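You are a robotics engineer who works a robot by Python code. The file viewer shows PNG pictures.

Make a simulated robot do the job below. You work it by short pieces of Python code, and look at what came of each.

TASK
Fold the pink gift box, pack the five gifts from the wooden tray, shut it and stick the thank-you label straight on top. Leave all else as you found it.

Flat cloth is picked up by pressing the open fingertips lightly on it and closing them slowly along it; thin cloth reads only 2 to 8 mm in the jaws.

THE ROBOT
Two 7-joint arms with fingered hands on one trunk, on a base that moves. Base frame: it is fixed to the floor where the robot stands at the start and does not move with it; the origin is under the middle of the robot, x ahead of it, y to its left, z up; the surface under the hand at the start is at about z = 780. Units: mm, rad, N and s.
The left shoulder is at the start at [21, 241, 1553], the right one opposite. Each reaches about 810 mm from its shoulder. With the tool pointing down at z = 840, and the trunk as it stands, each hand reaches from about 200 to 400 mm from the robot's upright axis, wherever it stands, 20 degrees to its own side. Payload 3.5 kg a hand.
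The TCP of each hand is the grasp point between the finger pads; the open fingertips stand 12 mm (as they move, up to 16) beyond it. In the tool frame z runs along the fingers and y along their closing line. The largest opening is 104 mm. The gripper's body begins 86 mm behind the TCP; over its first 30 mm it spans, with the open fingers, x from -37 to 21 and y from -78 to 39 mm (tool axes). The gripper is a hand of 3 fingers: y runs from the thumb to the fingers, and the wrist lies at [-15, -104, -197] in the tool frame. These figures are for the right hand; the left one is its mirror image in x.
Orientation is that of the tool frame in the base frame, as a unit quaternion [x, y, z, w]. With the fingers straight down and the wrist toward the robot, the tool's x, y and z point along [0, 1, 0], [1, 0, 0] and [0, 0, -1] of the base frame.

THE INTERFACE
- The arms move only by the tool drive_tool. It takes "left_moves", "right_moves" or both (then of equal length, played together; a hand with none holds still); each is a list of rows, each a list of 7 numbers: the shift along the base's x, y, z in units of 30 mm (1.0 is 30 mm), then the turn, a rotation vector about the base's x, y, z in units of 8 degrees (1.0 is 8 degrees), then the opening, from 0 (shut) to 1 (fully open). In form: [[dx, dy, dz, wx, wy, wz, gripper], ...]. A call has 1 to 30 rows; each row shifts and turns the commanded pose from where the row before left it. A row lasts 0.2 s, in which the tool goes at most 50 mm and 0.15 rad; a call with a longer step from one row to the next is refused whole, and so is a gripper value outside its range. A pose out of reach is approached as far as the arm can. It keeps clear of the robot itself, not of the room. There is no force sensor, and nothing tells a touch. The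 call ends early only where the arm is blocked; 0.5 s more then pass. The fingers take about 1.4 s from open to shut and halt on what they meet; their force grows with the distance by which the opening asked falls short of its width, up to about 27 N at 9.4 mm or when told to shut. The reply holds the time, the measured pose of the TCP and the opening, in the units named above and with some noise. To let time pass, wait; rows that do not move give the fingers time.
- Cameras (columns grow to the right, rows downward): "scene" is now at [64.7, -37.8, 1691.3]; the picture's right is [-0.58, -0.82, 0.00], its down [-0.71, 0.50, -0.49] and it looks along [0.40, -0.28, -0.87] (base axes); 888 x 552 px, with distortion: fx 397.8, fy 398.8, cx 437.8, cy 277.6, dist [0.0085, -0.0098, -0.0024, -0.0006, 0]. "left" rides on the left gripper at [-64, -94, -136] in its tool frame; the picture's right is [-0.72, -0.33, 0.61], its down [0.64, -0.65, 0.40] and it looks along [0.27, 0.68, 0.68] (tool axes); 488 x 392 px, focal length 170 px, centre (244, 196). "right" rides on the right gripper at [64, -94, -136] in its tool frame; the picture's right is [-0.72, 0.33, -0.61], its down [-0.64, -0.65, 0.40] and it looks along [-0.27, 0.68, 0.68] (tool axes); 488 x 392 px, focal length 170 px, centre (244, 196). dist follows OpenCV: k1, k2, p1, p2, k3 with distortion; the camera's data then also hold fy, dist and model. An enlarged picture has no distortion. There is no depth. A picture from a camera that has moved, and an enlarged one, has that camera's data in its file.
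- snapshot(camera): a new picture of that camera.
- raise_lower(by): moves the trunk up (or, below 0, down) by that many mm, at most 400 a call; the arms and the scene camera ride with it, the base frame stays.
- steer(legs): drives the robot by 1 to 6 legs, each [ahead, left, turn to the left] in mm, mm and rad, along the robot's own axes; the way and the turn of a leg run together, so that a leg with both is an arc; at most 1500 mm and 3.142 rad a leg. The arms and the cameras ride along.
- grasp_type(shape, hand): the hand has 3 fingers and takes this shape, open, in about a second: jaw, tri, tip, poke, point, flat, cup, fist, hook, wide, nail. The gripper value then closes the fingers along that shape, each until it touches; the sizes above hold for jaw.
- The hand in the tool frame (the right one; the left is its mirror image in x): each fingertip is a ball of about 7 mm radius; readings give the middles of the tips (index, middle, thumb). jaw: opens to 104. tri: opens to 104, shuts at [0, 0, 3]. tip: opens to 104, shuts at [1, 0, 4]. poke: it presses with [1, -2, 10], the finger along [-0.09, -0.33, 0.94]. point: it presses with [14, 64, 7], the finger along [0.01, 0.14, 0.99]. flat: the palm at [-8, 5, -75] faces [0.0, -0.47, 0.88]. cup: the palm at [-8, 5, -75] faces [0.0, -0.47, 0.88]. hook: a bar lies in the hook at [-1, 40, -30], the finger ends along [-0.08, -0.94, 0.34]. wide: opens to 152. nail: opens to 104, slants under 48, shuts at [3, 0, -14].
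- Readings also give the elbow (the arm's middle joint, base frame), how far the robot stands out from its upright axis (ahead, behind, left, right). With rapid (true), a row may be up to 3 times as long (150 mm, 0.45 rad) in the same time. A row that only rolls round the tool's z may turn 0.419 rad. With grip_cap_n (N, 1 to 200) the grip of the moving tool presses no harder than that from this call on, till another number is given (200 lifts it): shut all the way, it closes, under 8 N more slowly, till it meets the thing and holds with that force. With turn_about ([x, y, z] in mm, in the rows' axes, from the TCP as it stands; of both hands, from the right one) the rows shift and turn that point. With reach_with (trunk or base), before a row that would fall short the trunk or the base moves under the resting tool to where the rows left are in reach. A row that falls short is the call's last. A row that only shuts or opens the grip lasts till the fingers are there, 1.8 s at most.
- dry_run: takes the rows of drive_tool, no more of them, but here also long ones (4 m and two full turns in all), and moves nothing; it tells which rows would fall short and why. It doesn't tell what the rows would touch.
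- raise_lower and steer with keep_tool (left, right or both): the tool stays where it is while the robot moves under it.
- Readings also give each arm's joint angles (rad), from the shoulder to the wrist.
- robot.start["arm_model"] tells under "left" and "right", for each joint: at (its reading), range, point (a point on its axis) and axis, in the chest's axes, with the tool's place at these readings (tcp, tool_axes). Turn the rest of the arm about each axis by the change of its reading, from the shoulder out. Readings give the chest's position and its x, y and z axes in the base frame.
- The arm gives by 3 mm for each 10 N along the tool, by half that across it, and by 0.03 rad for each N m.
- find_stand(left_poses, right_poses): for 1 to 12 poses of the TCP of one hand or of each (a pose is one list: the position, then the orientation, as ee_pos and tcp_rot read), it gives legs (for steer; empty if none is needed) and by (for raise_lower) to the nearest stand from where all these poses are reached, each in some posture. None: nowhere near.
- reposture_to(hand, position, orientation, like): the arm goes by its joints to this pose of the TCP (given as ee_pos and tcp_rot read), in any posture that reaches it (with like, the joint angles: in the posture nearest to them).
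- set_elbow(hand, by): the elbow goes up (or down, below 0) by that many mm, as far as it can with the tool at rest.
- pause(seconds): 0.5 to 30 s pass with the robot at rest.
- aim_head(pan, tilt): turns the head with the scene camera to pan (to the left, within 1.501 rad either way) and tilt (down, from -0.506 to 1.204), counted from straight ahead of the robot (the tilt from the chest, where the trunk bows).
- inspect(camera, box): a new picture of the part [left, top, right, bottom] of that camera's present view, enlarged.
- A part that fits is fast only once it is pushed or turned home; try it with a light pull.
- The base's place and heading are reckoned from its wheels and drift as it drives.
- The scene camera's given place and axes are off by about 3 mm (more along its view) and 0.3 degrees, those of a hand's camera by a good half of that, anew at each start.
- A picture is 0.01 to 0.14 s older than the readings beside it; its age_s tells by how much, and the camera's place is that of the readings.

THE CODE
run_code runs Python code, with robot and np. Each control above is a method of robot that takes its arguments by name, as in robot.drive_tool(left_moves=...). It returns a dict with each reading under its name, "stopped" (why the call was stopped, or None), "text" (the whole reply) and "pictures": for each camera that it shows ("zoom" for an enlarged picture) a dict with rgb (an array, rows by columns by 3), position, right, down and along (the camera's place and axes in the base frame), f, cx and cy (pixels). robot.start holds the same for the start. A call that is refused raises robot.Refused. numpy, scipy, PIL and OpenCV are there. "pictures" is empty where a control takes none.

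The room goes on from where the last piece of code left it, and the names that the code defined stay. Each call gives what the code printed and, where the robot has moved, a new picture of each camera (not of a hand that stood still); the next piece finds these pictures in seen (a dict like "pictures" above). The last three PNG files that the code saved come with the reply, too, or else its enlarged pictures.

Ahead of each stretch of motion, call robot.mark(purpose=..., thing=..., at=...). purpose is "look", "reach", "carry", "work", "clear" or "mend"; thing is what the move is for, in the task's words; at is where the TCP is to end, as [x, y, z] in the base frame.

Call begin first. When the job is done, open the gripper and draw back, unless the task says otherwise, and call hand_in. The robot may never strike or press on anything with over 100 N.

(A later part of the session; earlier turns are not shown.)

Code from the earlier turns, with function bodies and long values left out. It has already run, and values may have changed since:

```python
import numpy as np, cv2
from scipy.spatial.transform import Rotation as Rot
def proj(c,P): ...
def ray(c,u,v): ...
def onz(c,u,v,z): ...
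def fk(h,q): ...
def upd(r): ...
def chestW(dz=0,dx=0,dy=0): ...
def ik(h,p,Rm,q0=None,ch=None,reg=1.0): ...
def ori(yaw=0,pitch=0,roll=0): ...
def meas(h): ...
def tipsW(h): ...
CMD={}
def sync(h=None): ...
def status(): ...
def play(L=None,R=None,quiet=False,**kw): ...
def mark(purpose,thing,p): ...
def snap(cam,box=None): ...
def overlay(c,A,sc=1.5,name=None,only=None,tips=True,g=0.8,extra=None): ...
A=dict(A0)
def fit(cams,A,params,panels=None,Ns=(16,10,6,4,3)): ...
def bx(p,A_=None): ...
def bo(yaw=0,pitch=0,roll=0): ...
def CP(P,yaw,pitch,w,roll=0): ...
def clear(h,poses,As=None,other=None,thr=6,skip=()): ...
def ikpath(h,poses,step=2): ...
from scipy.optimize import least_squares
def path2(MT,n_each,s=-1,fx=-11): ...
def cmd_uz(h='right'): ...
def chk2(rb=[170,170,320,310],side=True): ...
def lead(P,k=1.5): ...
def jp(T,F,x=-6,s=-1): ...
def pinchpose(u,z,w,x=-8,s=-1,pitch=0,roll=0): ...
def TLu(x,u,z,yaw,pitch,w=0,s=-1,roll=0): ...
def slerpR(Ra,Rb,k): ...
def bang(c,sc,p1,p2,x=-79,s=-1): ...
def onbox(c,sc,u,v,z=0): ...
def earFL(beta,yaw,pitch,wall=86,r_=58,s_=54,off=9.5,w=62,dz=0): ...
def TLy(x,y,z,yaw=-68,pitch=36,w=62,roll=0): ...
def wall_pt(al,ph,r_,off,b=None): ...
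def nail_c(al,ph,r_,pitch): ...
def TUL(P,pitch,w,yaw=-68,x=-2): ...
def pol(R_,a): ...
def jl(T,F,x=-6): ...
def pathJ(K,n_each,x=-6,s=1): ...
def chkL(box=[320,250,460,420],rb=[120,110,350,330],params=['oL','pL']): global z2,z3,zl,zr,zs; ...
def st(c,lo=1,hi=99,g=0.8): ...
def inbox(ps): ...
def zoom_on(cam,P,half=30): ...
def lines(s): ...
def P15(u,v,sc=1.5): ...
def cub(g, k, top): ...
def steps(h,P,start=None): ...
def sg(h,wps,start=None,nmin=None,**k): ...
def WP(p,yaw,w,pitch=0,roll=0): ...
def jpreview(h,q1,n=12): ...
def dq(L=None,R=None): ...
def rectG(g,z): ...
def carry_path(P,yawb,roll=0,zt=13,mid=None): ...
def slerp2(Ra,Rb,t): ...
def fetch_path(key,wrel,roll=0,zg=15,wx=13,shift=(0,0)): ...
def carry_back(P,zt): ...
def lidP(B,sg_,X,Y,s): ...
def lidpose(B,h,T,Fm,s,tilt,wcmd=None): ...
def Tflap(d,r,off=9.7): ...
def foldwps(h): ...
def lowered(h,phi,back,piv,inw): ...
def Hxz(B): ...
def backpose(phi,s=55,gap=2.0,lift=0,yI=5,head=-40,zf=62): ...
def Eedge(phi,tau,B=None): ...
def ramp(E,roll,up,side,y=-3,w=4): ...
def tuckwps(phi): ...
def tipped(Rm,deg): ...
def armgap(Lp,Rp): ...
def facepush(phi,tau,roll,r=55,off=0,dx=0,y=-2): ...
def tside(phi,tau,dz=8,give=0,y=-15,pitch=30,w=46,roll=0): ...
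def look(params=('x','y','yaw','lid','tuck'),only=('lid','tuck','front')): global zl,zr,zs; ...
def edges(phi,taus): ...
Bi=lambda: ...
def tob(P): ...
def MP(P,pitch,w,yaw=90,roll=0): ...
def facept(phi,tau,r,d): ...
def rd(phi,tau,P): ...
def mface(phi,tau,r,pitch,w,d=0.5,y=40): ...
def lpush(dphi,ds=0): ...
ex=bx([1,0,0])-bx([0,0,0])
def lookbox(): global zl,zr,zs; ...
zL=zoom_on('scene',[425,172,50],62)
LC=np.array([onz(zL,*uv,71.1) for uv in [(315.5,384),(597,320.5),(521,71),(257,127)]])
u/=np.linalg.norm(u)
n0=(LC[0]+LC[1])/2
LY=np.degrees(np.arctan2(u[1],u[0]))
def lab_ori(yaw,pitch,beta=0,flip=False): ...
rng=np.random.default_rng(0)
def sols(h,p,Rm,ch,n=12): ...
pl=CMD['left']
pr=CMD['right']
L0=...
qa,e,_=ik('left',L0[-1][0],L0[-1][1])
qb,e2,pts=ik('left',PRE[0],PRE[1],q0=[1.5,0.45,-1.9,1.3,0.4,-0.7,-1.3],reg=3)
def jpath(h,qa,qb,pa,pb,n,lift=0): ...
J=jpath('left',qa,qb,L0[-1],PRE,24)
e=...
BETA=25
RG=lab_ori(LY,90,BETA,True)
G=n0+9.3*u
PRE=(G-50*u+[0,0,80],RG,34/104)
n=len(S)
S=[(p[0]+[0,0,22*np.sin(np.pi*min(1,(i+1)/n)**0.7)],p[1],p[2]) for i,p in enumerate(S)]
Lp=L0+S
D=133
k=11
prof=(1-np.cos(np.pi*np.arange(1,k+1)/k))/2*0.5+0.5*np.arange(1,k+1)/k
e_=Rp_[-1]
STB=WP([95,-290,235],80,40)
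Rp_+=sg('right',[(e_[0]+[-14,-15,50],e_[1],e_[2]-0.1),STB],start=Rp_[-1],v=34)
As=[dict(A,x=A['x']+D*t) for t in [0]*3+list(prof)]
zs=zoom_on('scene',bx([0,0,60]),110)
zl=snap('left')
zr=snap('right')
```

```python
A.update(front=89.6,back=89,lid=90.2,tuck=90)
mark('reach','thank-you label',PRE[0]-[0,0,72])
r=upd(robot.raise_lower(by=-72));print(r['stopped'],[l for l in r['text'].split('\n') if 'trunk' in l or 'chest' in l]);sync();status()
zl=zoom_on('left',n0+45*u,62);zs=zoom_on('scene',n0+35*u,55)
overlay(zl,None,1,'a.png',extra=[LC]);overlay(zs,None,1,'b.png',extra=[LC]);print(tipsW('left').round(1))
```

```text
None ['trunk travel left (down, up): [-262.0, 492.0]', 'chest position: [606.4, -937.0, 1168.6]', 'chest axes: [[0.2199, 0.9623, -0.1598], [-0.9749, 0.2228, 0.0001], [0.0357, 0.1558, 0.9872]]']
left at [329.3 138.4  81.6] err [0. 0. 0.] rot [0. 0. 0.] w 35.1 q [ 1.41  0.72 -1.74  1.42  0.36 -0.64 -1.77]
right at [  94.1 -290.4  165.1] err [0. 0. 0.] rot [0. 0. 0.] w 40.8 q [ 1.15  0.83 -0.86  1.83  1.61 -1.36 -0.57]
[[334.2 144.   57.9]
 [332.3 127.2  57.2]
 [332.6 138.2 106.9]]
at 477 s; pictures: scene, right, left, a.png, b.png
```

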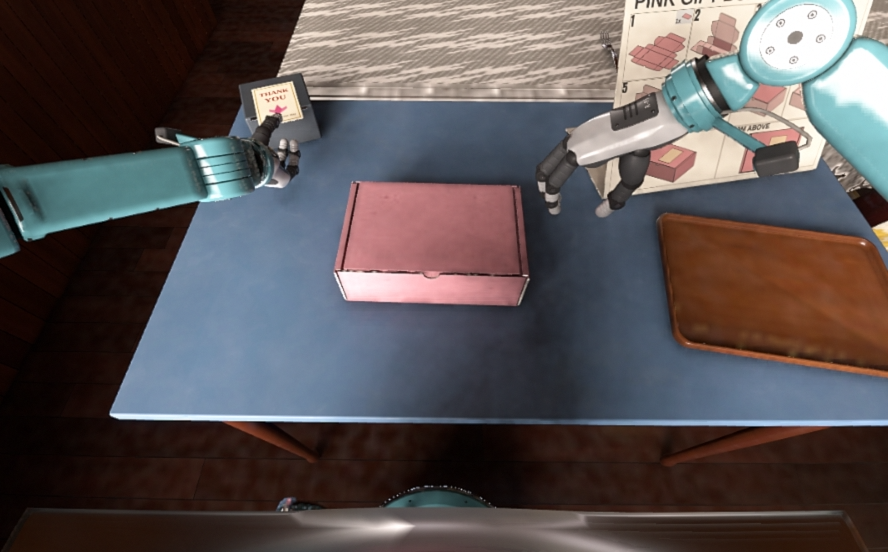

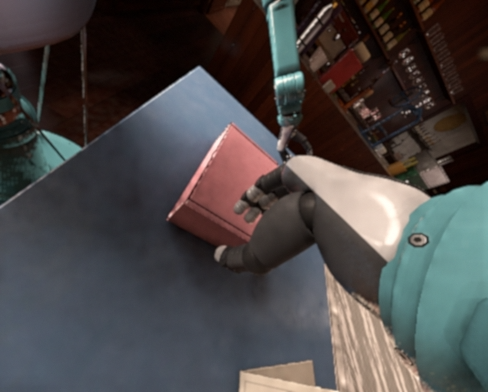

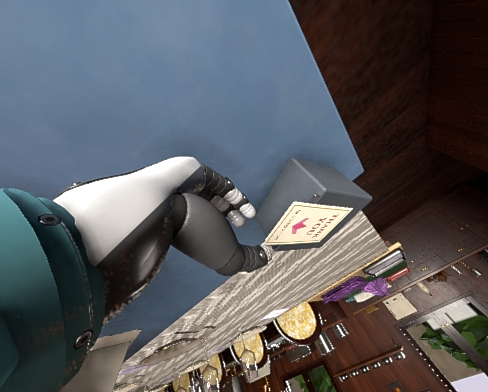

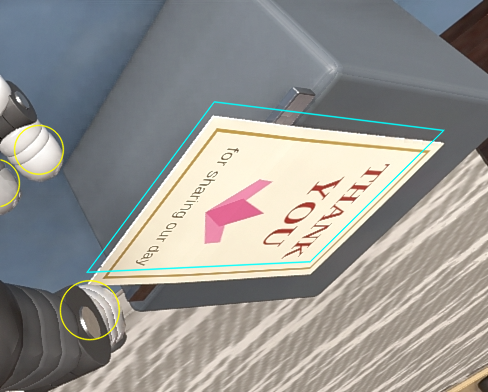

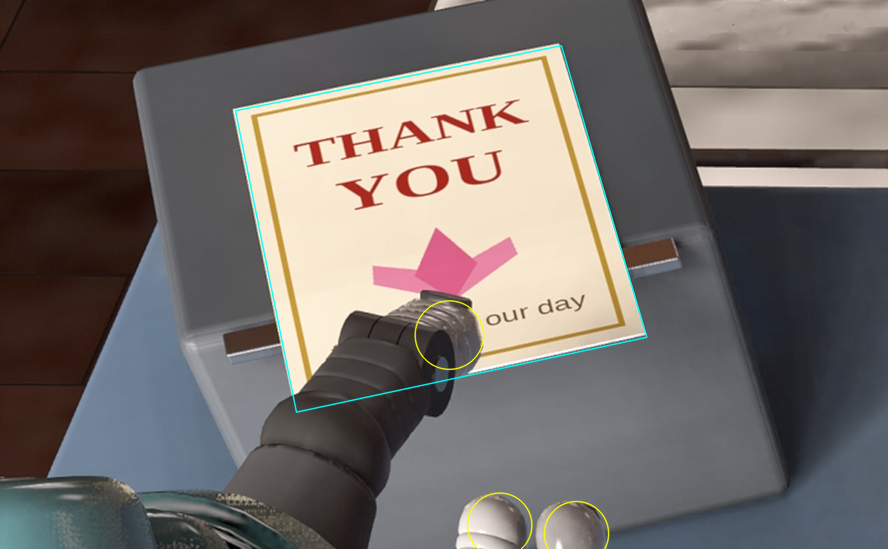

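```python
def quad(c,P,N=18,skip=None,chan=None):
    """refine a bright quadrilateral's edges near the projection of P; gives edge points per side"""
    im=cv2.GaussianBlur(c['rgb'].astype(np.float32),(0,0),0.8);g=im[...,1] if chan is None else chan(im);uv=proj(c,np.array(P));cen=uv.mean(0);out=[]
    for i in range(4):
        a,b=uv[i],uv[(i+1)%4];t=(b-a)/np.linalg.norm(b-a);n=np.array([-t[1],t[0]]);n*=np.sign(n@((a+b)/2-cen));pts=[]
        for s in np.linspace(0.06,0.94,36):
            ks=np.arange(-N,N,0.25);G_=(a+s*(b-a)+n*ks[:,None]).astype(np.float32)
            pr=cv2.remap(g,G_[None,:,0],G_[None,:,1],cv2.INTER_LINEAR)[0];d=pr[:-12]-pr[12:]
            ok=np.where((d>0.55*d.max())&(pr[:-12]>170))[0]
            if d.max()<25 or not len(ok): continue
            j=ok[-1];lo=max(0,j-14);j=lo+d[lo:j+1].argmax();pts.append(G_[j+6])
        pts=np.array(pts)
        if len(pts)>5:
            best=None
            for _ in range(80):
                i1,i2=rng.choice(len(pts),2,replace=False);tt=pts[i2]-pts[i1];tt/=np.linalg.norm(tt)
                if abs(tt@t)<0.97: continue
                e=abs((pts-pts[i1])@[-tt[1],tt[0]])<0.9
                if best is None or e.sum()>best.sum(): best=e
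            pts=pts[best] if best is not None else pts[:0]
        out.append(pts)
    return out
LM=np.array([[-57,38,0],[-57,-38,0],[57,-38,0],[57,38,0.]])
def lab_pts(x,sc=1): return (LM*sc)@Rot.from_euler('ZYX',x[3:6],degrees=True).as_matrix().T+x[:3]
def lab_fit(data,x0,free=range(6)):
    free=list(free)
    def f(p):
        x=np.array(x0,float);x[free]=p;P=lab_pts(x);res=[]
        for c,E in data:
            uv=proj(c,P);k=np.linalg.norm(P.mean(0)-c['position'])/c['f']
            for i,pts in enumerate(E):
                if len(pts)<5: continue
                t=uv[(i+1)%4]-uv[i];t/=np.linalg.norm(t);res+=list((pts-uv[i])@[-t[1],t[0]]*k)
        return np.array(res)
    s=least_squares(f,np.array(x0,float)[free],loss='soft_l1',f_scale=0.5);x=np.array(x0,float);x[free]=s.x
    return x,np.sqrt(np.mean(s.fun**2))
x0=np.r_[LC.mean(0),LY,0,0]
El=quad(zl,LC+[0,0,3]);Es=quad(zs,LC,10);EL=quad(zL,LC,10);print([len(e) for e in El],[len(e) for e in Es],[len(e) for e in EL])
for nm,d in (('left',[(zl,El)]),('scene',[(zs,Es)]),('scene0',[(zL,EL)]),('both',[(zl,El),(zs,Es)])):
    for fr in (range(6),range(4)):
        x,e=lab_fit(d,x0,fr);print(nm,x.round(1),round(e,2))
zt=zoom_on('left',tipsW('left').mean(0),36);overlay(zt,None,2,'a.png',g=0.6)
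```

```text
[36, 34, 36, 36] [18, 36, 36, 36] [36, 36, 36, 36]
left [418.7 169.5  76.2  20.1  -0.4  -0.1] 0.12
left [417.  169.7  77.   19.9   0.    0. ] 0.22
scene [418.7 170.9  73.7  20.2  -0.5   0. ] 0.07
scene [416.1 169.7  75.7  20.1   0.    0. ] 0.31
scene0 [418.7 170.9  73.6  20.2  -0.5   0. ] 0.07
scene0 [414.9 169.2  76.5  20.2   0.    0. ] 0.27
both [415.6 169.3  77.2  19.8   0.2   0.6] 0.72
both [415.9 169.4  77.1  19.9   0.    0. ] 0.77
at 477 s; pictures: a.png
```

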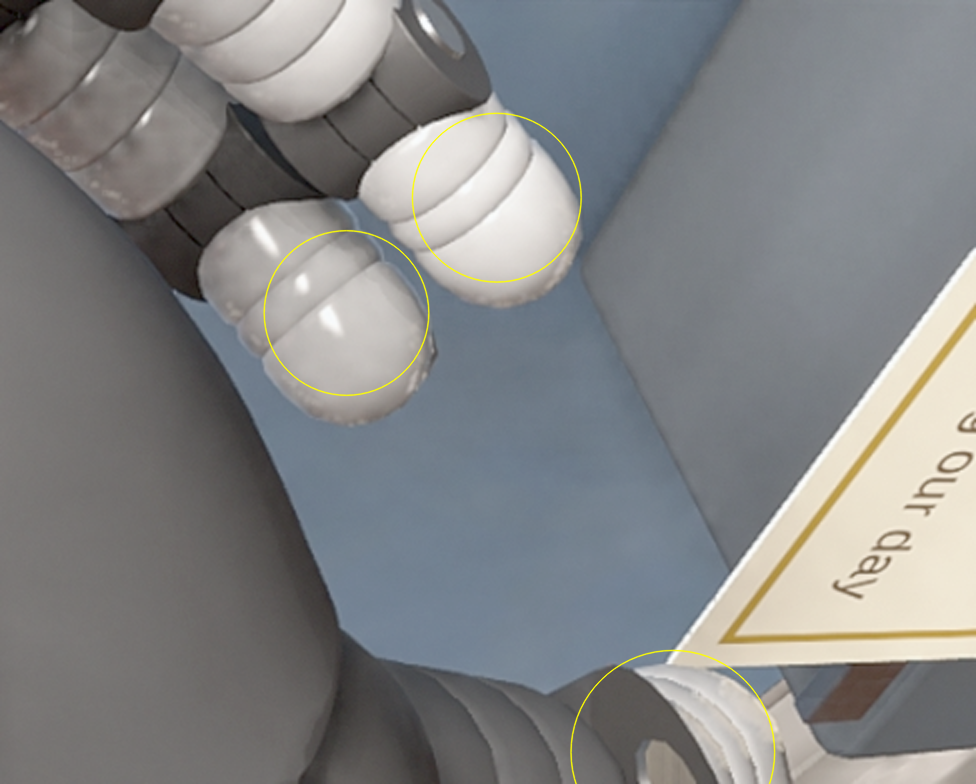

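```python
XL=np.array([418.2,170.7,74.1,20.1,0,0]);LC=lab_pts(XL);LY=20.1;u=np.array([np.cos(np.radians(LY)),np.sin(np.radians(LY)),0]);n0=XL[:3]-57*u
RG=lab_ori(LY,90,BETA,True);G=n0+9.3*u-[0,0,0.3]
L1=sg('left',[(G-26*u+[0,0,1],RG,28/104),(G-8*u,RG,22/104),(G,RG,18/104)],v=9)
L1+=[(G,RG,12/104),(G,RG,0.0)]
print(len(L1),dq(L1,None))
mark('reach','thank-you label',G)
play(L1,None,grip_cap_n=14)
zl=zoom_on('left',n0+40*u,72);zs=zoom_on('scene',n0+35*u,55)
overlay(zl,None,2,'a.png',extra=[LC]);overlay(zs,None,1,'b.png',extra=[LC]);print(((tipsW('left')-n0)@np.array([u,[-u[1],u[0],0],[0,0,1]]).T).round(1))
```

```text
8 every row is in reach
["left joints allow a turn about the tool's z of: [1.571, -1.396]"]
left at [373.4 154.4  71.7] err [ 0.   0.1 -2.1] rot [ 0.  -0.   0.1] w 0.0 q [ 1.44  0.6  -1.79  1.11  0.51 -0.45 -1.89]
right at [  93.9 -290.3  163.1] err [-0.1  0.2 -2. ] rot [-0.1 -0.4 -0. ] w 40.8 q [ 1.15  0.84 -0.86  1.84  1.61 -1.35 -0.57]
[[ 14.7   3.8  -6.5]
 [  6.4 -11.5  -7.3]
 [ 11.5  -0.4   4.7]]
at 480 s; pictures: scene, left, a.png, b.png
```

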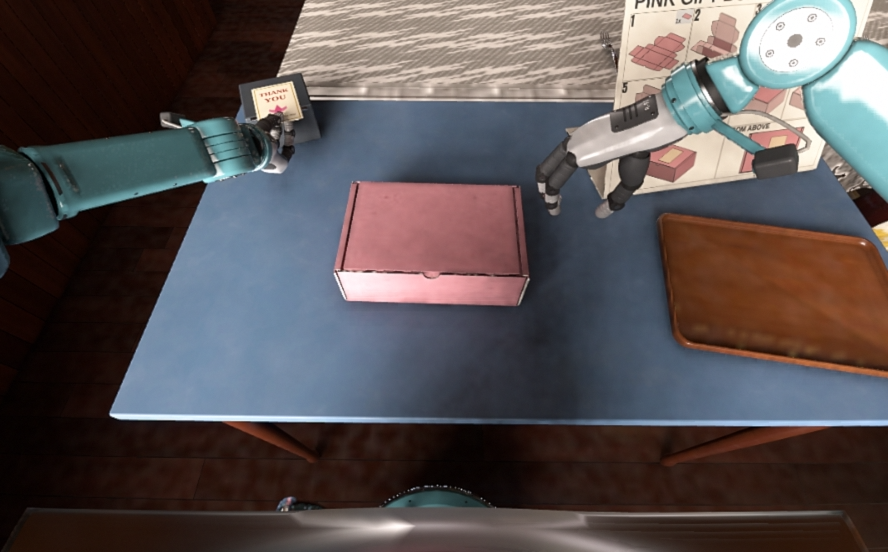

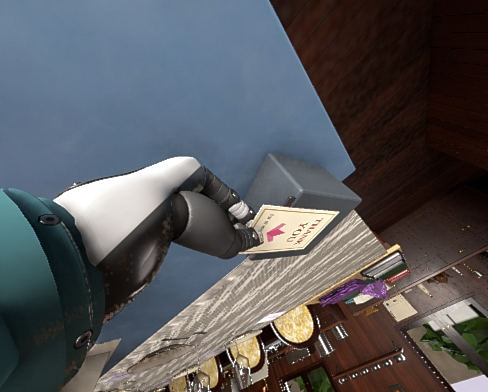

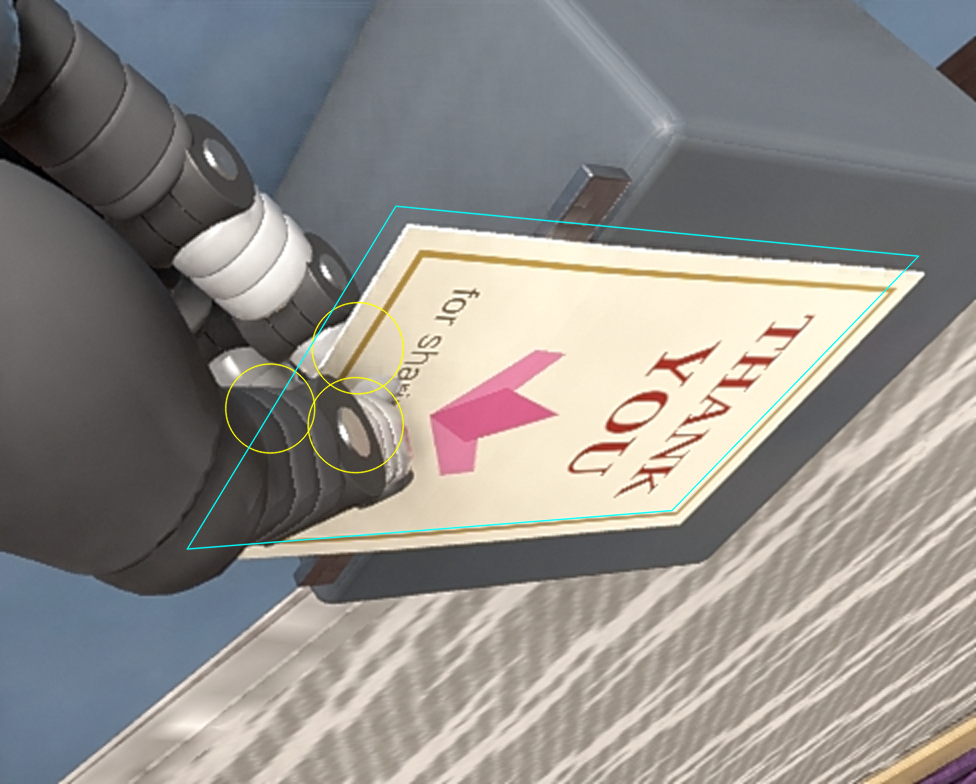

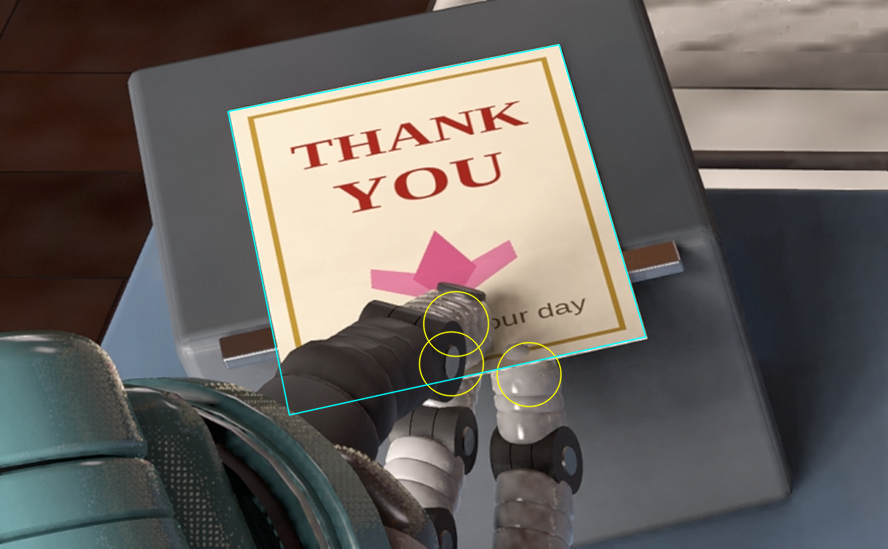

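```python
L2=sg('left',[(G-8*u+[0,0,3],RG,0.0,4),(G-24*u+[0,0,10],RG,0.0,7),(G-55*u+[0,0,38],RG,0.0,14)])
print(len(L2),dq(L2,None))
mark('carry','thank-you label',L2[-1][0])
play(L2,None)
d=meas('left')[0]-(G-[0,0,2.1]);LCn=LC+d
zl=zoom_on('left',LCn.mean(0)-15*u,72);zs=zoom_on('scene',LCn.mean(0)+10*u,70)
overlay(zl,None,2,'a.png',extra=[LCn]);overlay(zs,None,1,'b.png',extra=[LCn,LC])
```

```text
8 every row is in reach
["left joints allow a turn about the tool's z of: [2.793, -5.585]"]
left at [323.8 135.  110.7] err [ 2.  -0.4 -1.1] rot [0.1 0.2 0.2] w 0.0 q [ 1.47  0.76 -1.74  1.52  0.42 -0.7  -1.8 ]
right at [  94.  -290.1  162.9] err [-0.1  0.3 -2.2] rot [-0.1 -0.4 -0. ] w 40.8 q [ 1.15  0.83 -0.86  1.84  1.61 -1.35 -0.57]
at 483 s; pictures: scene, left, a.png, b.png
```

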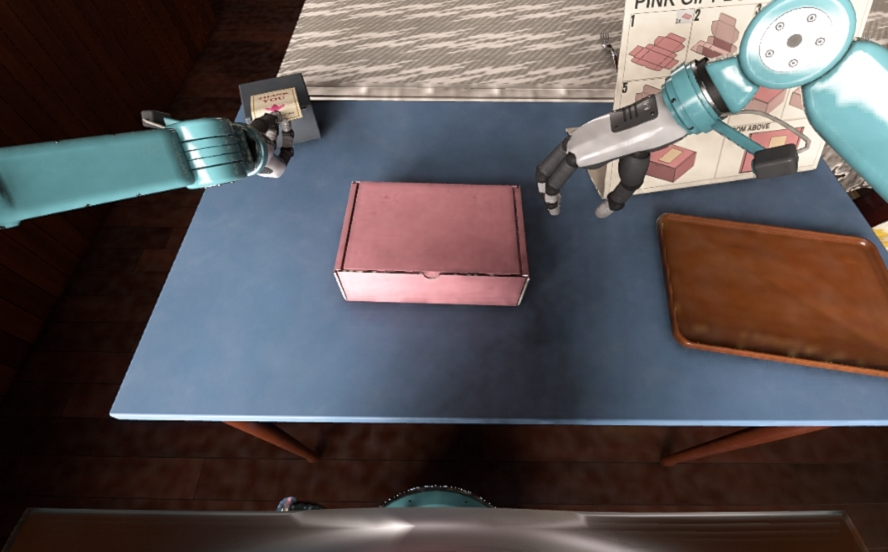

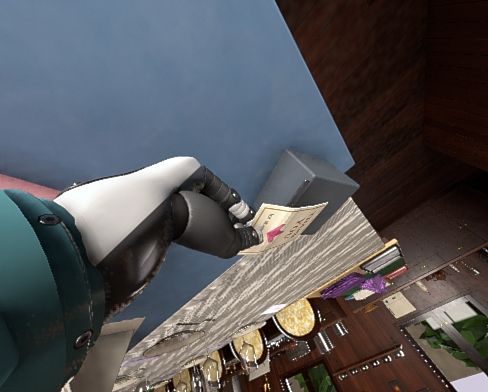

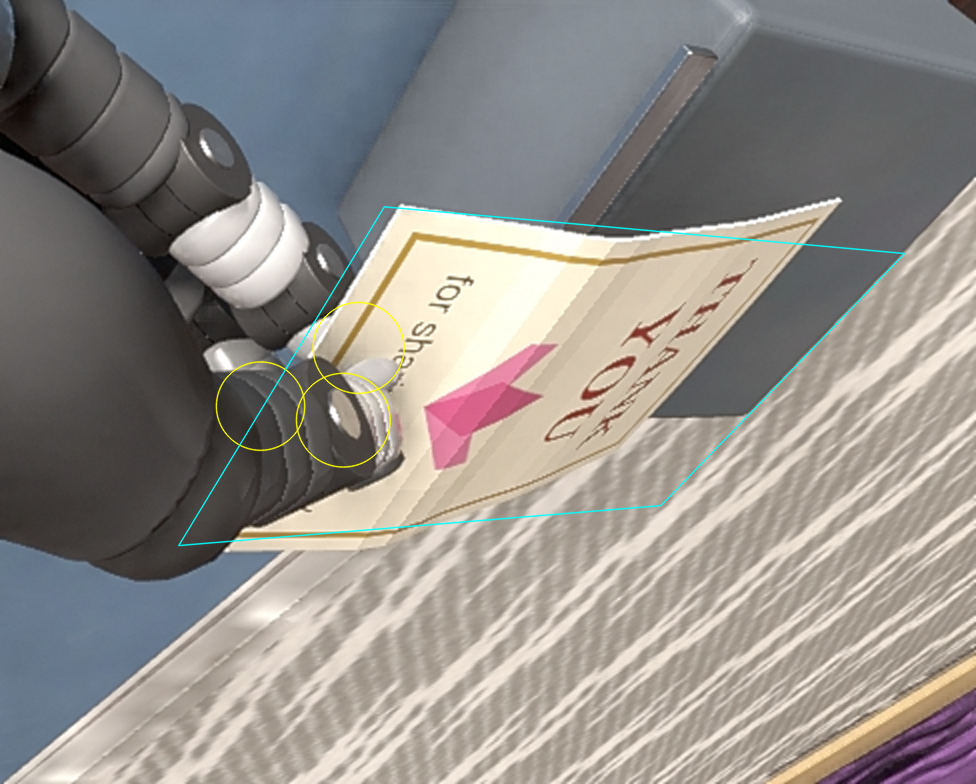

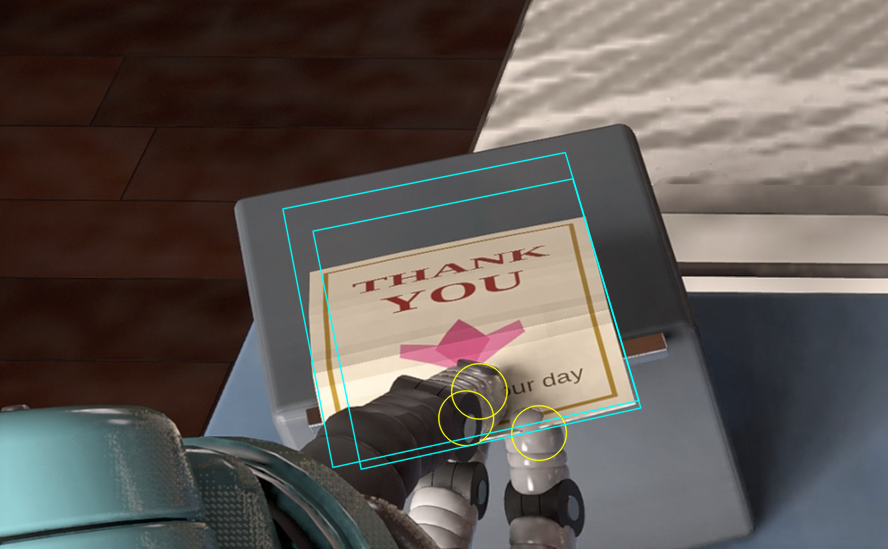

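```python
zl2=zoom_on('left',LCn.mean(0)-[0,0,10],60);overlay(zl2,None,2,'a.png',tips=False,g=1.0)
p,Rm=meas('left');vv=np.array([-u[1],u[0],0])
def onplane(c,uv,P0,nrm):
    d=ray(c,*uv);return c['position']+d*((P0-c['position'])@nrm)/(d@nrm)
cal=2.2*zl['down']+0.8*zl['right']
for nm,vs,pts in (('L',38,[(401,205),(560,231),(615,238),(660,234),(720,226),(780,214),(839,199)]),('R',-38,[(230,551),(385,548),(470,515),(560,478),(618,452)])):
    for uv in pts:
        P=onplane(zl,((uv[0]+.5)/2-.5,(uv[1]+.5)/2-.5),p+vs*vv+cal,vv)-cal-p;print(nm,round(P@u,1),round(P[2],1))
for nm,vs,pts in (('sL',38,[(309,272),(311,340),(313,367)]),('sR',-38,[(583,218),(604,298),(611,320),(636,402)])):
    for uv in pts:
        print(nm,[ (lambda P:(round(P@u,1),round(P@vv,1)))(onz(zs,*uv,p[2]+dz)-p) for dz in (0,-10,-25,-35)])
```

```text
L -5.6 -1.5
L 21.2 1.1
L 31.8 1.6
L 42.8 -0.2
L 59.5 -3.5
L 79.5 -8.4
L 103.2 -14.9
R -0.4 1.8
R 30.6 3.9
R 53.4 -1.4
R 81.7 -8.3
R 103.1 -14.0
sL [(np.float64(77.4), np.float64(34.9)), (np.float64(94.0), np.float64(36.9)), (np.float64(118.8), np.float64(39.9)), (np.float64(135.3), np.float64(42.0))]
sL [(np.float64(47.7), np.float64(37.7)), (np.float64(63.5), np.float64(39.8)), (np.float64(87.3), np.float64(42.9)), (np.float64(103.1), np.float64(45.0))]
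sL [(np.float64(36.2), np.float64(38.5)), (np.float64(51.7), np.float64(40.6)), (np.float64(75.0), np.float64(43.7)), (np.float64(90.6), np.float64(45.8))]
sR [(np.float64(76.6), np.float64(-37.6)), (np.float64(93.1), np.float64(-37.4)), (np.float64(117.9), np.float64(-37.0)), (np.float64(134.4), np.float64(-36.7))]
sR [(np.float64(39.4), np.float64(-36.9)), (np.float64(55.0), np.float64(-36.7)), (np.float64(78.5), np.float64(-36.2)), (np.float64(94.1), np.float64(-36.0))]
sR [(np.float64(29.4), np.float64(-37.1)), (np.float64(44.8), np.float64(-36.8)), (np.float64(67.9), np.float64(-36.4)), (np.float64(83.3), np.float64(-36.1))]
sR [(np.float64(-6.4), np.float64(-37.3)), (np.float64(8.1), np.float64(-37.0)), (np.float64(29.9), np.float64(-36.6)), (np.float64(44.4), np.float64(-36.3))]
at 483 s; pictures: a.png
```

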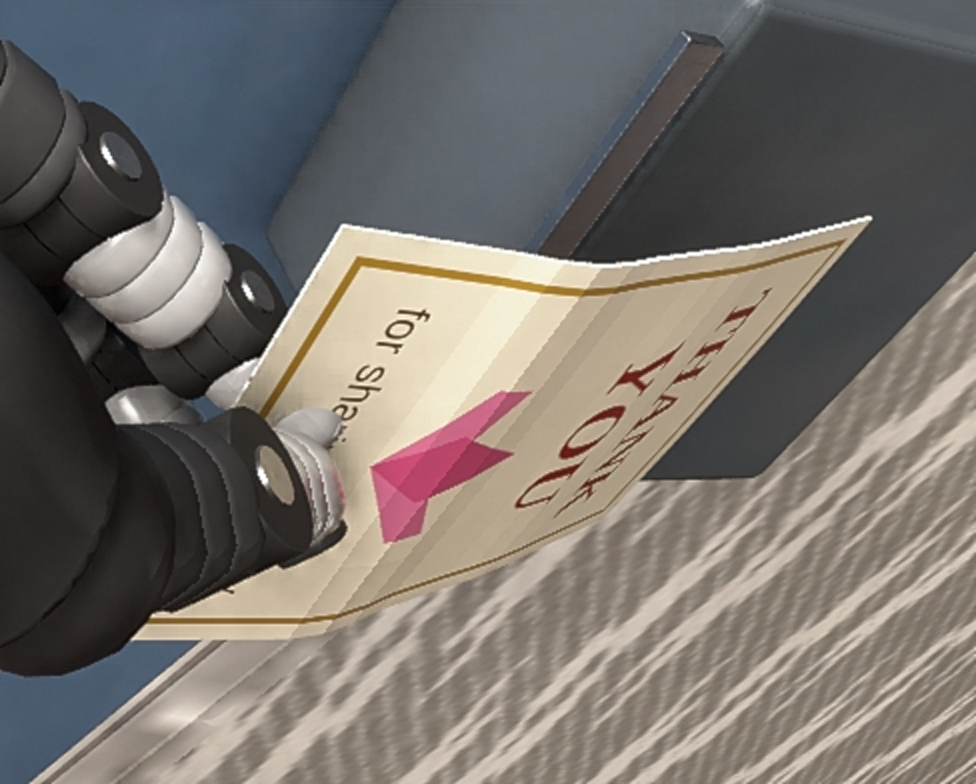

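```python
zb=zoom_on('scene',bx([0,0,60]),115);zr=snap('right')
B=dict(A,front=89.8,back=89.3,lid=90.0);fit([zb],B,['x','y','yaw'],['lid','front','oL','oR'],Ns=(8,5,3));A.update(B)
TG=[bx([x+1,y-19.5,80]) for x,y,_ in LM]
overlay(zb,A,1.2,'a.png',only=['lid','front'],extra=[TG],tips=False)
def lpose(dx,h,th,dy=0,dyaw=0,g=0.0):
    Rp=bo(dyaw,90-th)@Rot.from_euler('z',180,degrees=True).as_matrix()@Rot.from_euler('y',BETA,degrees=True).as_matrix()
    return (bx([58-dx,-19.5+dy,80+h]),Rp,g)
HOV=lpose(99,56,12)
cur=CMD['left'];mid=(cur[0]*0.72+HOV[0]*0.28);mid[2]=152
mid2=(cur[0]*0.22+HOV[0]*0.78);mid2[2]=156
L3=sg('left',[(mid,slerp2(cur[1],HOV[1],0.3),0.0),(mid2,slerp2(cur[1],HOV[1],0.75),0.0),HOV],v=30)
print(len(L3),dq(L3+sg('left',[lpose(102.5,27,22)],start=HOV),None));clear('left',L3,thr=30);ikpath('left',L3)
print(HOV[0],(HOV[0]+HOV[1]@[15,-104,-197]).round(),zb['position'])
```

```text
{'x': 132.7, 'y': -112.1, 'yaw': -2.1} n [125] rms 0.49
13 every row is in reach
clear left 13 {'front': (25.8, 'pip', 12), 'lid': (24.4, 'pip', 12), 'tuck': (23.6, 'pip', 12)}
ik left max err 0.0 q end [ 1.5   0.43 -1.75  2.2   0.51 -1.29 -1.61] elbow [-26. 220. 313.]
[  91.03 -130.14  136.  ] [-66. -55. 276.] [-229.61 -119.28  524.44]
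at 483 s; pictures: scene, a.png
```

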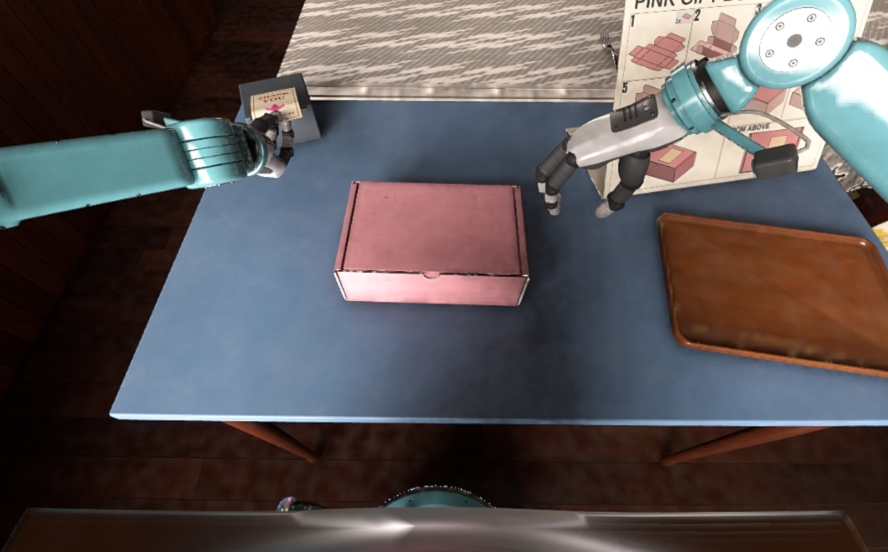

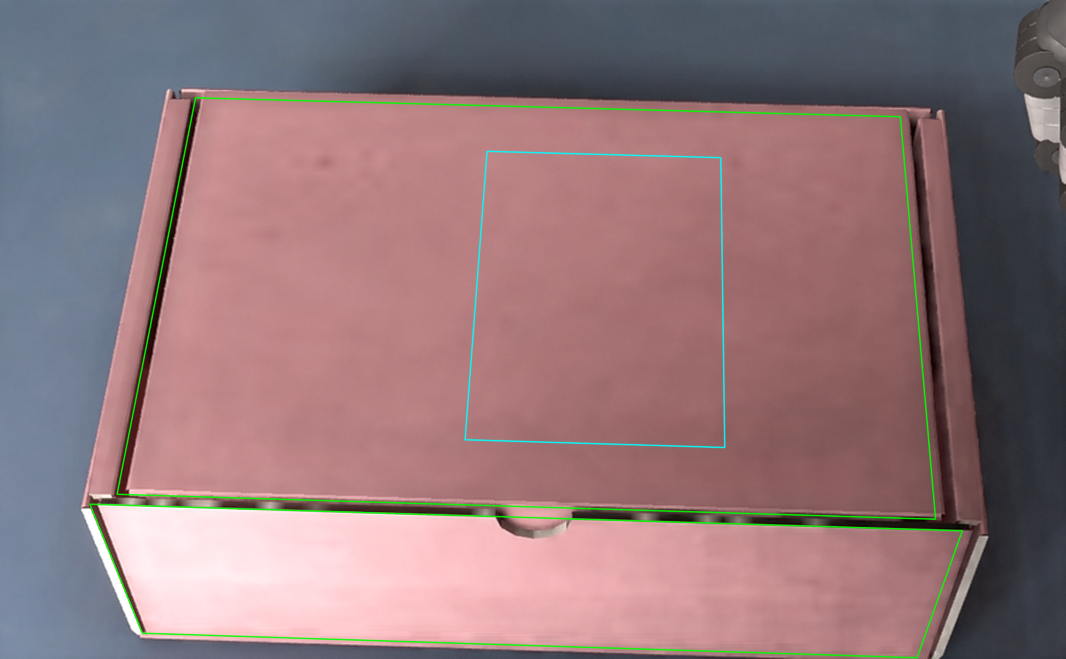

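```python
LID=np.array([onz(zb,(a+.5)/1.2-.5,(b+.5)/1.2-.5,80.5) for a,b in [(128.5,489.5),(941,513.5),(907,110),(198,92)]])
print(LID.round(1),np.linalg.norm(LID[0]-LID[1]),np.linalg.norm(LID[3]-LID[2]),np.linalg.norm(LID[0]-LID[3]))
ey=(LID[0]-LID[1]+LID[3]-LID[2]);ex2=(LID[3]-LID[0]+LID[2]-LID[1]);print(np.degrees(np.arctan2(-ey[0],ey[1])),np.degrees(np.arctan2(ex2[1],ex2[0])),tob(LID.mean(0)))
c_=LID.mean(0);A.update(x=c_[0]-1,y=c_[1],yaw=float(np.degrees(np.arctan2(-ey[0],ey[1]))))
TG=[bx([x+1,y-19.5,80.5]) for x,y,_ in LM]
HOV=lpose(99,56,12)
L3=sg('left',[(mid,slerp2(cur[1],HOV[1],0.3),0.0),(mid2,slerp2(cur[1],HOV[1],0.75),0.0),HOV],v=27)
print(dq(L3,None))
mark('carry','thank-you label',HOV[0])
play(L3,None)
zs=zoom_on('scene',bx([0,-19,90]),75);zl=zoom_on('left',bx([0,-19,100]),75);zr=zoom_on('right',bx([0,-19,100]),70)
overlay(zs,None,1.2,'a.png',extra=[TG,LID],tips=False);overlay(zl,None,2,'b.png',extra=[TG,LID],tips=False);overlay(zr,None,2,'c.png',extra=[TG,LID],tips=False)
```

```text
[[  59.5    4.4   80.5]
 [  51.4 -228.3   80.5]
 [ 209.2 -234.3   80.5]
 [ 217.1    0.7   80.5]] 232.86246429567763 235.12065248463136 157.67669748149228
-1.9659455897541753 -1.7572623958270654 [ 1.67 -2.19 80.5 ]
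every row is in reach
["left joints allow a turn about the tool's z of: [1.745, -3.665]"]
left at [  90.4 -133.7  135.8] err [-1.2 -1.2 -0.2] rot [ 0.  -0.1  0.1] w 0.0 q [ 1.48  0.42 -1.74  2.2   0.5  -1.3  -1.62]
right at [  94.  -290.1  163.2] err [-0.1  0.3 -1.9] rot [-0.1 -0.4 -0. ] w 40.8 q [ 1.15  0.83 -0.86  1.84  1.61 -1.35 -0.57]
at 486 s; pictures: scene, left, a.png, b.png, c.png
```

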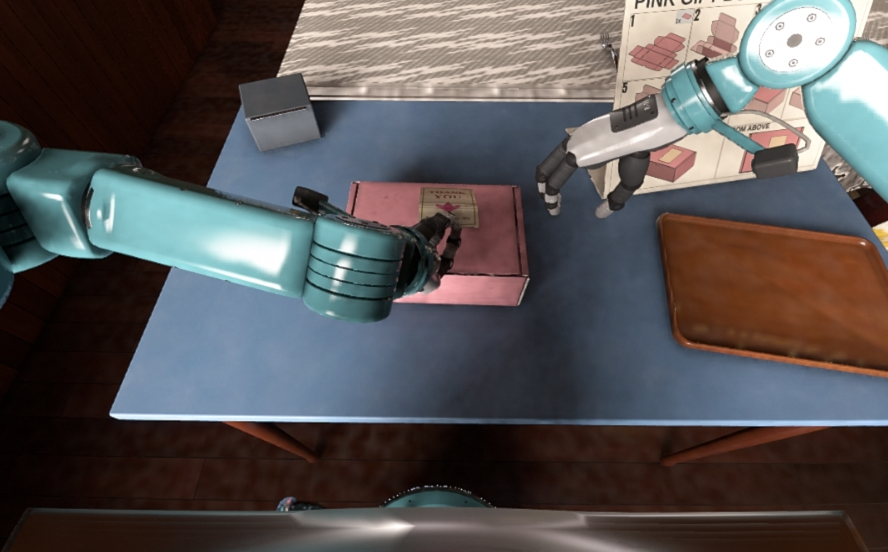

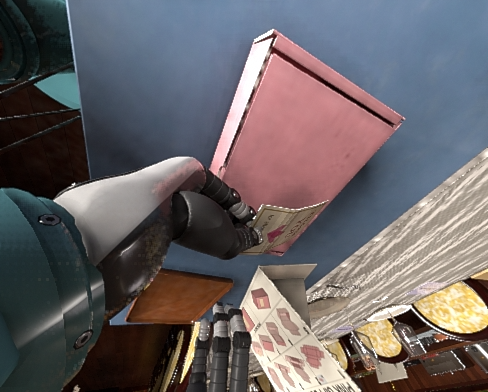

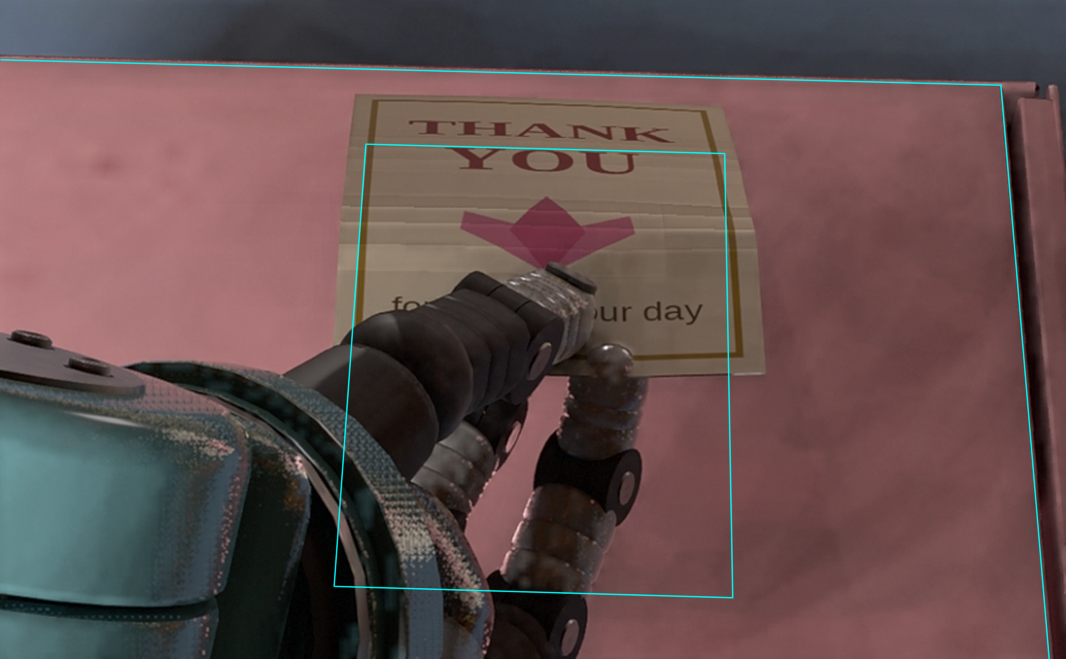

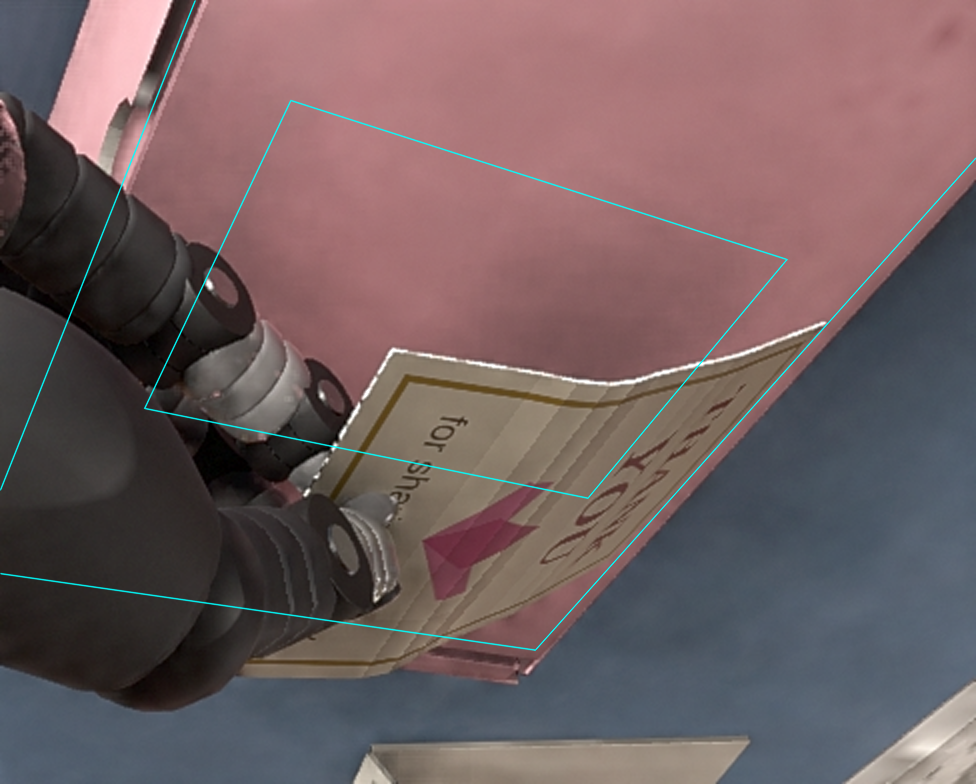

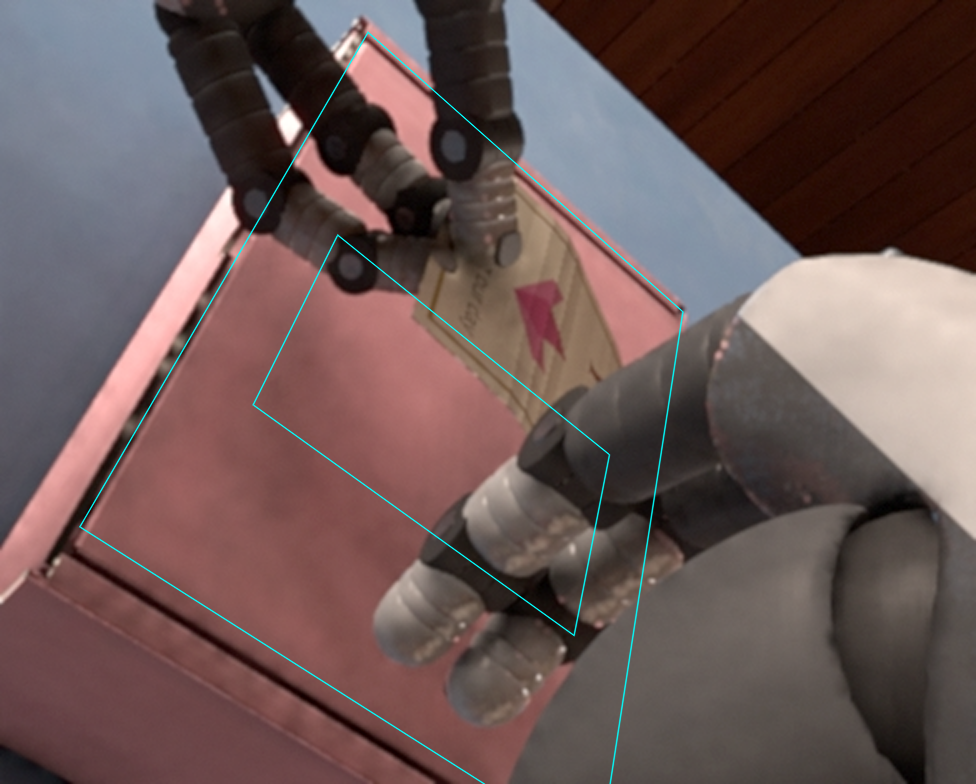

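```python
def chain(x,s,v):
    Rm=Rot.from_euler('ZYX',x[3:6],degrees=True).as_matrix();a1,a2=np.radians(x[6:8]);P=np.array([min(s,38),v,0.])
    if s>38: P+=(min(s,76)-38)*np.array([np.cos(a1),0,-np.sin(a1)])
    if s>76: P+=(s-76)*np.array([np.cos(a1+a2),0,-np.sin(a1+a2)])
    return bx(Rm@P+x[:3])
def calc(c,k=1):
    c=dict(c);c['position']=c['position']-k*(2.2*c['down']+0.8*c['right']);return c
def chainfit(obs,lines,x0,prior=0.02):
    def f(x):
        res=[]
        for c,sc,uv,s,v in obs:
            P=chain(x,s,v);res+=list((proj(c,P)-((np.array(uv)+.5)/sc-.5))*np.linalg.norm(P-c['position'])/c['f'])
        for c,sc,uv,(s0,v0),(s1,v1) in lines:
            P=np.array([chain(x,s0,v0),chain(x,s1,v1)]);q=proj(c,P);t=q[1]-q[0];t/=np.linalg.norm(t)
            res.append((((np.array(uv)+.5)/sc-.5)-q[0])@[-t[1],t[0]]*np.linalg.norm(P.mean(0)-c['position'])/c['f'])
        return np.r_[res,prior*(x-x0)]
    s=least_squares(f,x0);print('x',s.x.round(1),'res',s.fun[:-8].round(1));return s.x
zlc=calc(zl)
obs=[(zs,1.2,(356,94),114,38),(zs,1.2,(723,107),114,-38),(zs,1.2,(765,374),0,-38),(zlc,2,(392,349),0,38),(zlc,2,(827,323),114,38)]
lines=[(zs,1.2,(334,330),(0,38),(38,38)),(zs,1.2,(758,270),(0,-38),(38,-38)),(zs,1.2,(560,375),(0,38),(0,-38)),(zlc,2,(520,370),(0,38),(38,38)),(zlc,2,(665,372),(38,38),(76,38)),(zlc,2,(300,677),(0,-38),(38,-38)),(zlc,2,(330,455),(0,38),(0,-38))]
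XC=chainfit(obs,lines,np.array([-48,-19.5,137,0,10,0,14,3.]))
for s in (0,38,76,114): print(s,[tob(chain(XC,s,v)).round(1) for v in (38,-38)])
print(inbox(CMD['left']),tob(meas('left')[0]))
```

```text
x [-50.6 -20.7 139.3   1.1   4.6   0.8  25.1  -1.5] res [-0.1  0.2  0.5 -0.8  0.1  0.8  0.2  0.4 -0.2 -0.7  0.6 -0.1  0.2 -0.4 -0.   0.3  0.1]
0 [array([-51.3,  17.3, 139.8]), array([-49.9, -58.7, 138.8])]
38 [array([-13.4,  18. , 136.8]), array([-12. , -58. , 135.8])]
76 [array([ 19.6,  18.9, 117.9]), array([ 20.9, -57.1, 116.9])]
114 [array([53.1, 19.7, 99.9]), array([ 54.4, -56.3,  98.9])]
([-41.0, -19.5, 136.0], [np.float64(180.0), np.float64(-78.0), np.float64(25.0)], 0.0) [-42.16 -20.74 135.8 ]
at 486 s; pictures: none, as the robot has not moved
```

```python
a_=lpose(96,44,12,0.6,-1.1);b_=lpose(95.8,37,12,0.6,-1.1);c2=lpose(101.3,29,21,0.6,-1.1)
L4=sg('left',[a_,b_],v=4.5);L4+=sg('left',[c2],start=b_,v=3,w=0.05)
RH=CP([37,-19.5,124],90,0,40)
R4=sg('right',[CP([10,-110,152],86,0,40),RH],nmin=len(L4))
print(len(L4),len(R4),dq(L4,R4),[armgap(l,r_) for l,r_ in zip(L4[1::2],R4[1::2])]);clear('left',L4,thr=8)
mark('carry','thank-you label',c2[0])
play(L4,R4)
def look_lab():
    global zs,zl,zr
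    zs=zoom_on('scene',bx([0,-19,90]),75);zl=zoom_on('left',bx([0,-19,85]),85);zr=zoom_on('right',bx([0,-19,85]),110)
    overlay(zs,None,1.2,'a.png',extra=[TG,LID],tips=False,g=0.65);overlay(calc(zl),None,2,'b.png',extra=[TG,LID],tips=False,g=0.65);overlay(zr,None,2,'c.png',extra=[TG],tips=False,g=0.65)
    for h in ('left','right'): print(h,[tob(t).round(1) for t in tipsW(h)])
look_lab()
```

```text
9 9 every row is in reach [np.float64(80.7), np.float64(59.6), np.float64(46.0), np.float64(49.8)]
clear left 9 {'lid': (3.2, 'pip', 8), 'tuck': (2.6, 'pip', 8), 'front': (4.1, 'pip', 8)}
["left joints allow a turn about the tool's z of: [1.92, -3.665]", "right joints allow a turn about the tool's z of: [3.142, -0.698]"]
left at [  90.8 -131.9  106.9] err [ 1.4 -0.2 -2.1] rot [-0.5 -0.1 -0.2] w 0.0 q [ 1.48  0.44 -1.72  2.12  0.68 -1.18 -1.71]
right at [ 169.6 -134.4  123.5] err [ 0.   0.7 -0.5] rot [-0.4 -0.3  0.2] w 40.8 q [ 1.3   0.26 -1.02  1.24  1.45 -1.33 -0.75]
left [array([-36.8, -14.3, 101.9]), array([-46.6, -30.5, 103.5]), array([-38. , -20.2, 113. ])]
right [array([ 30.3,   8.5, 120.1]), array([ 48.2,   8.5, 119.7]), array([ 37. , -46.5, 120.3])]
at 488 s; pictures: scene, right, left, a.png, b.png, c.png
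```

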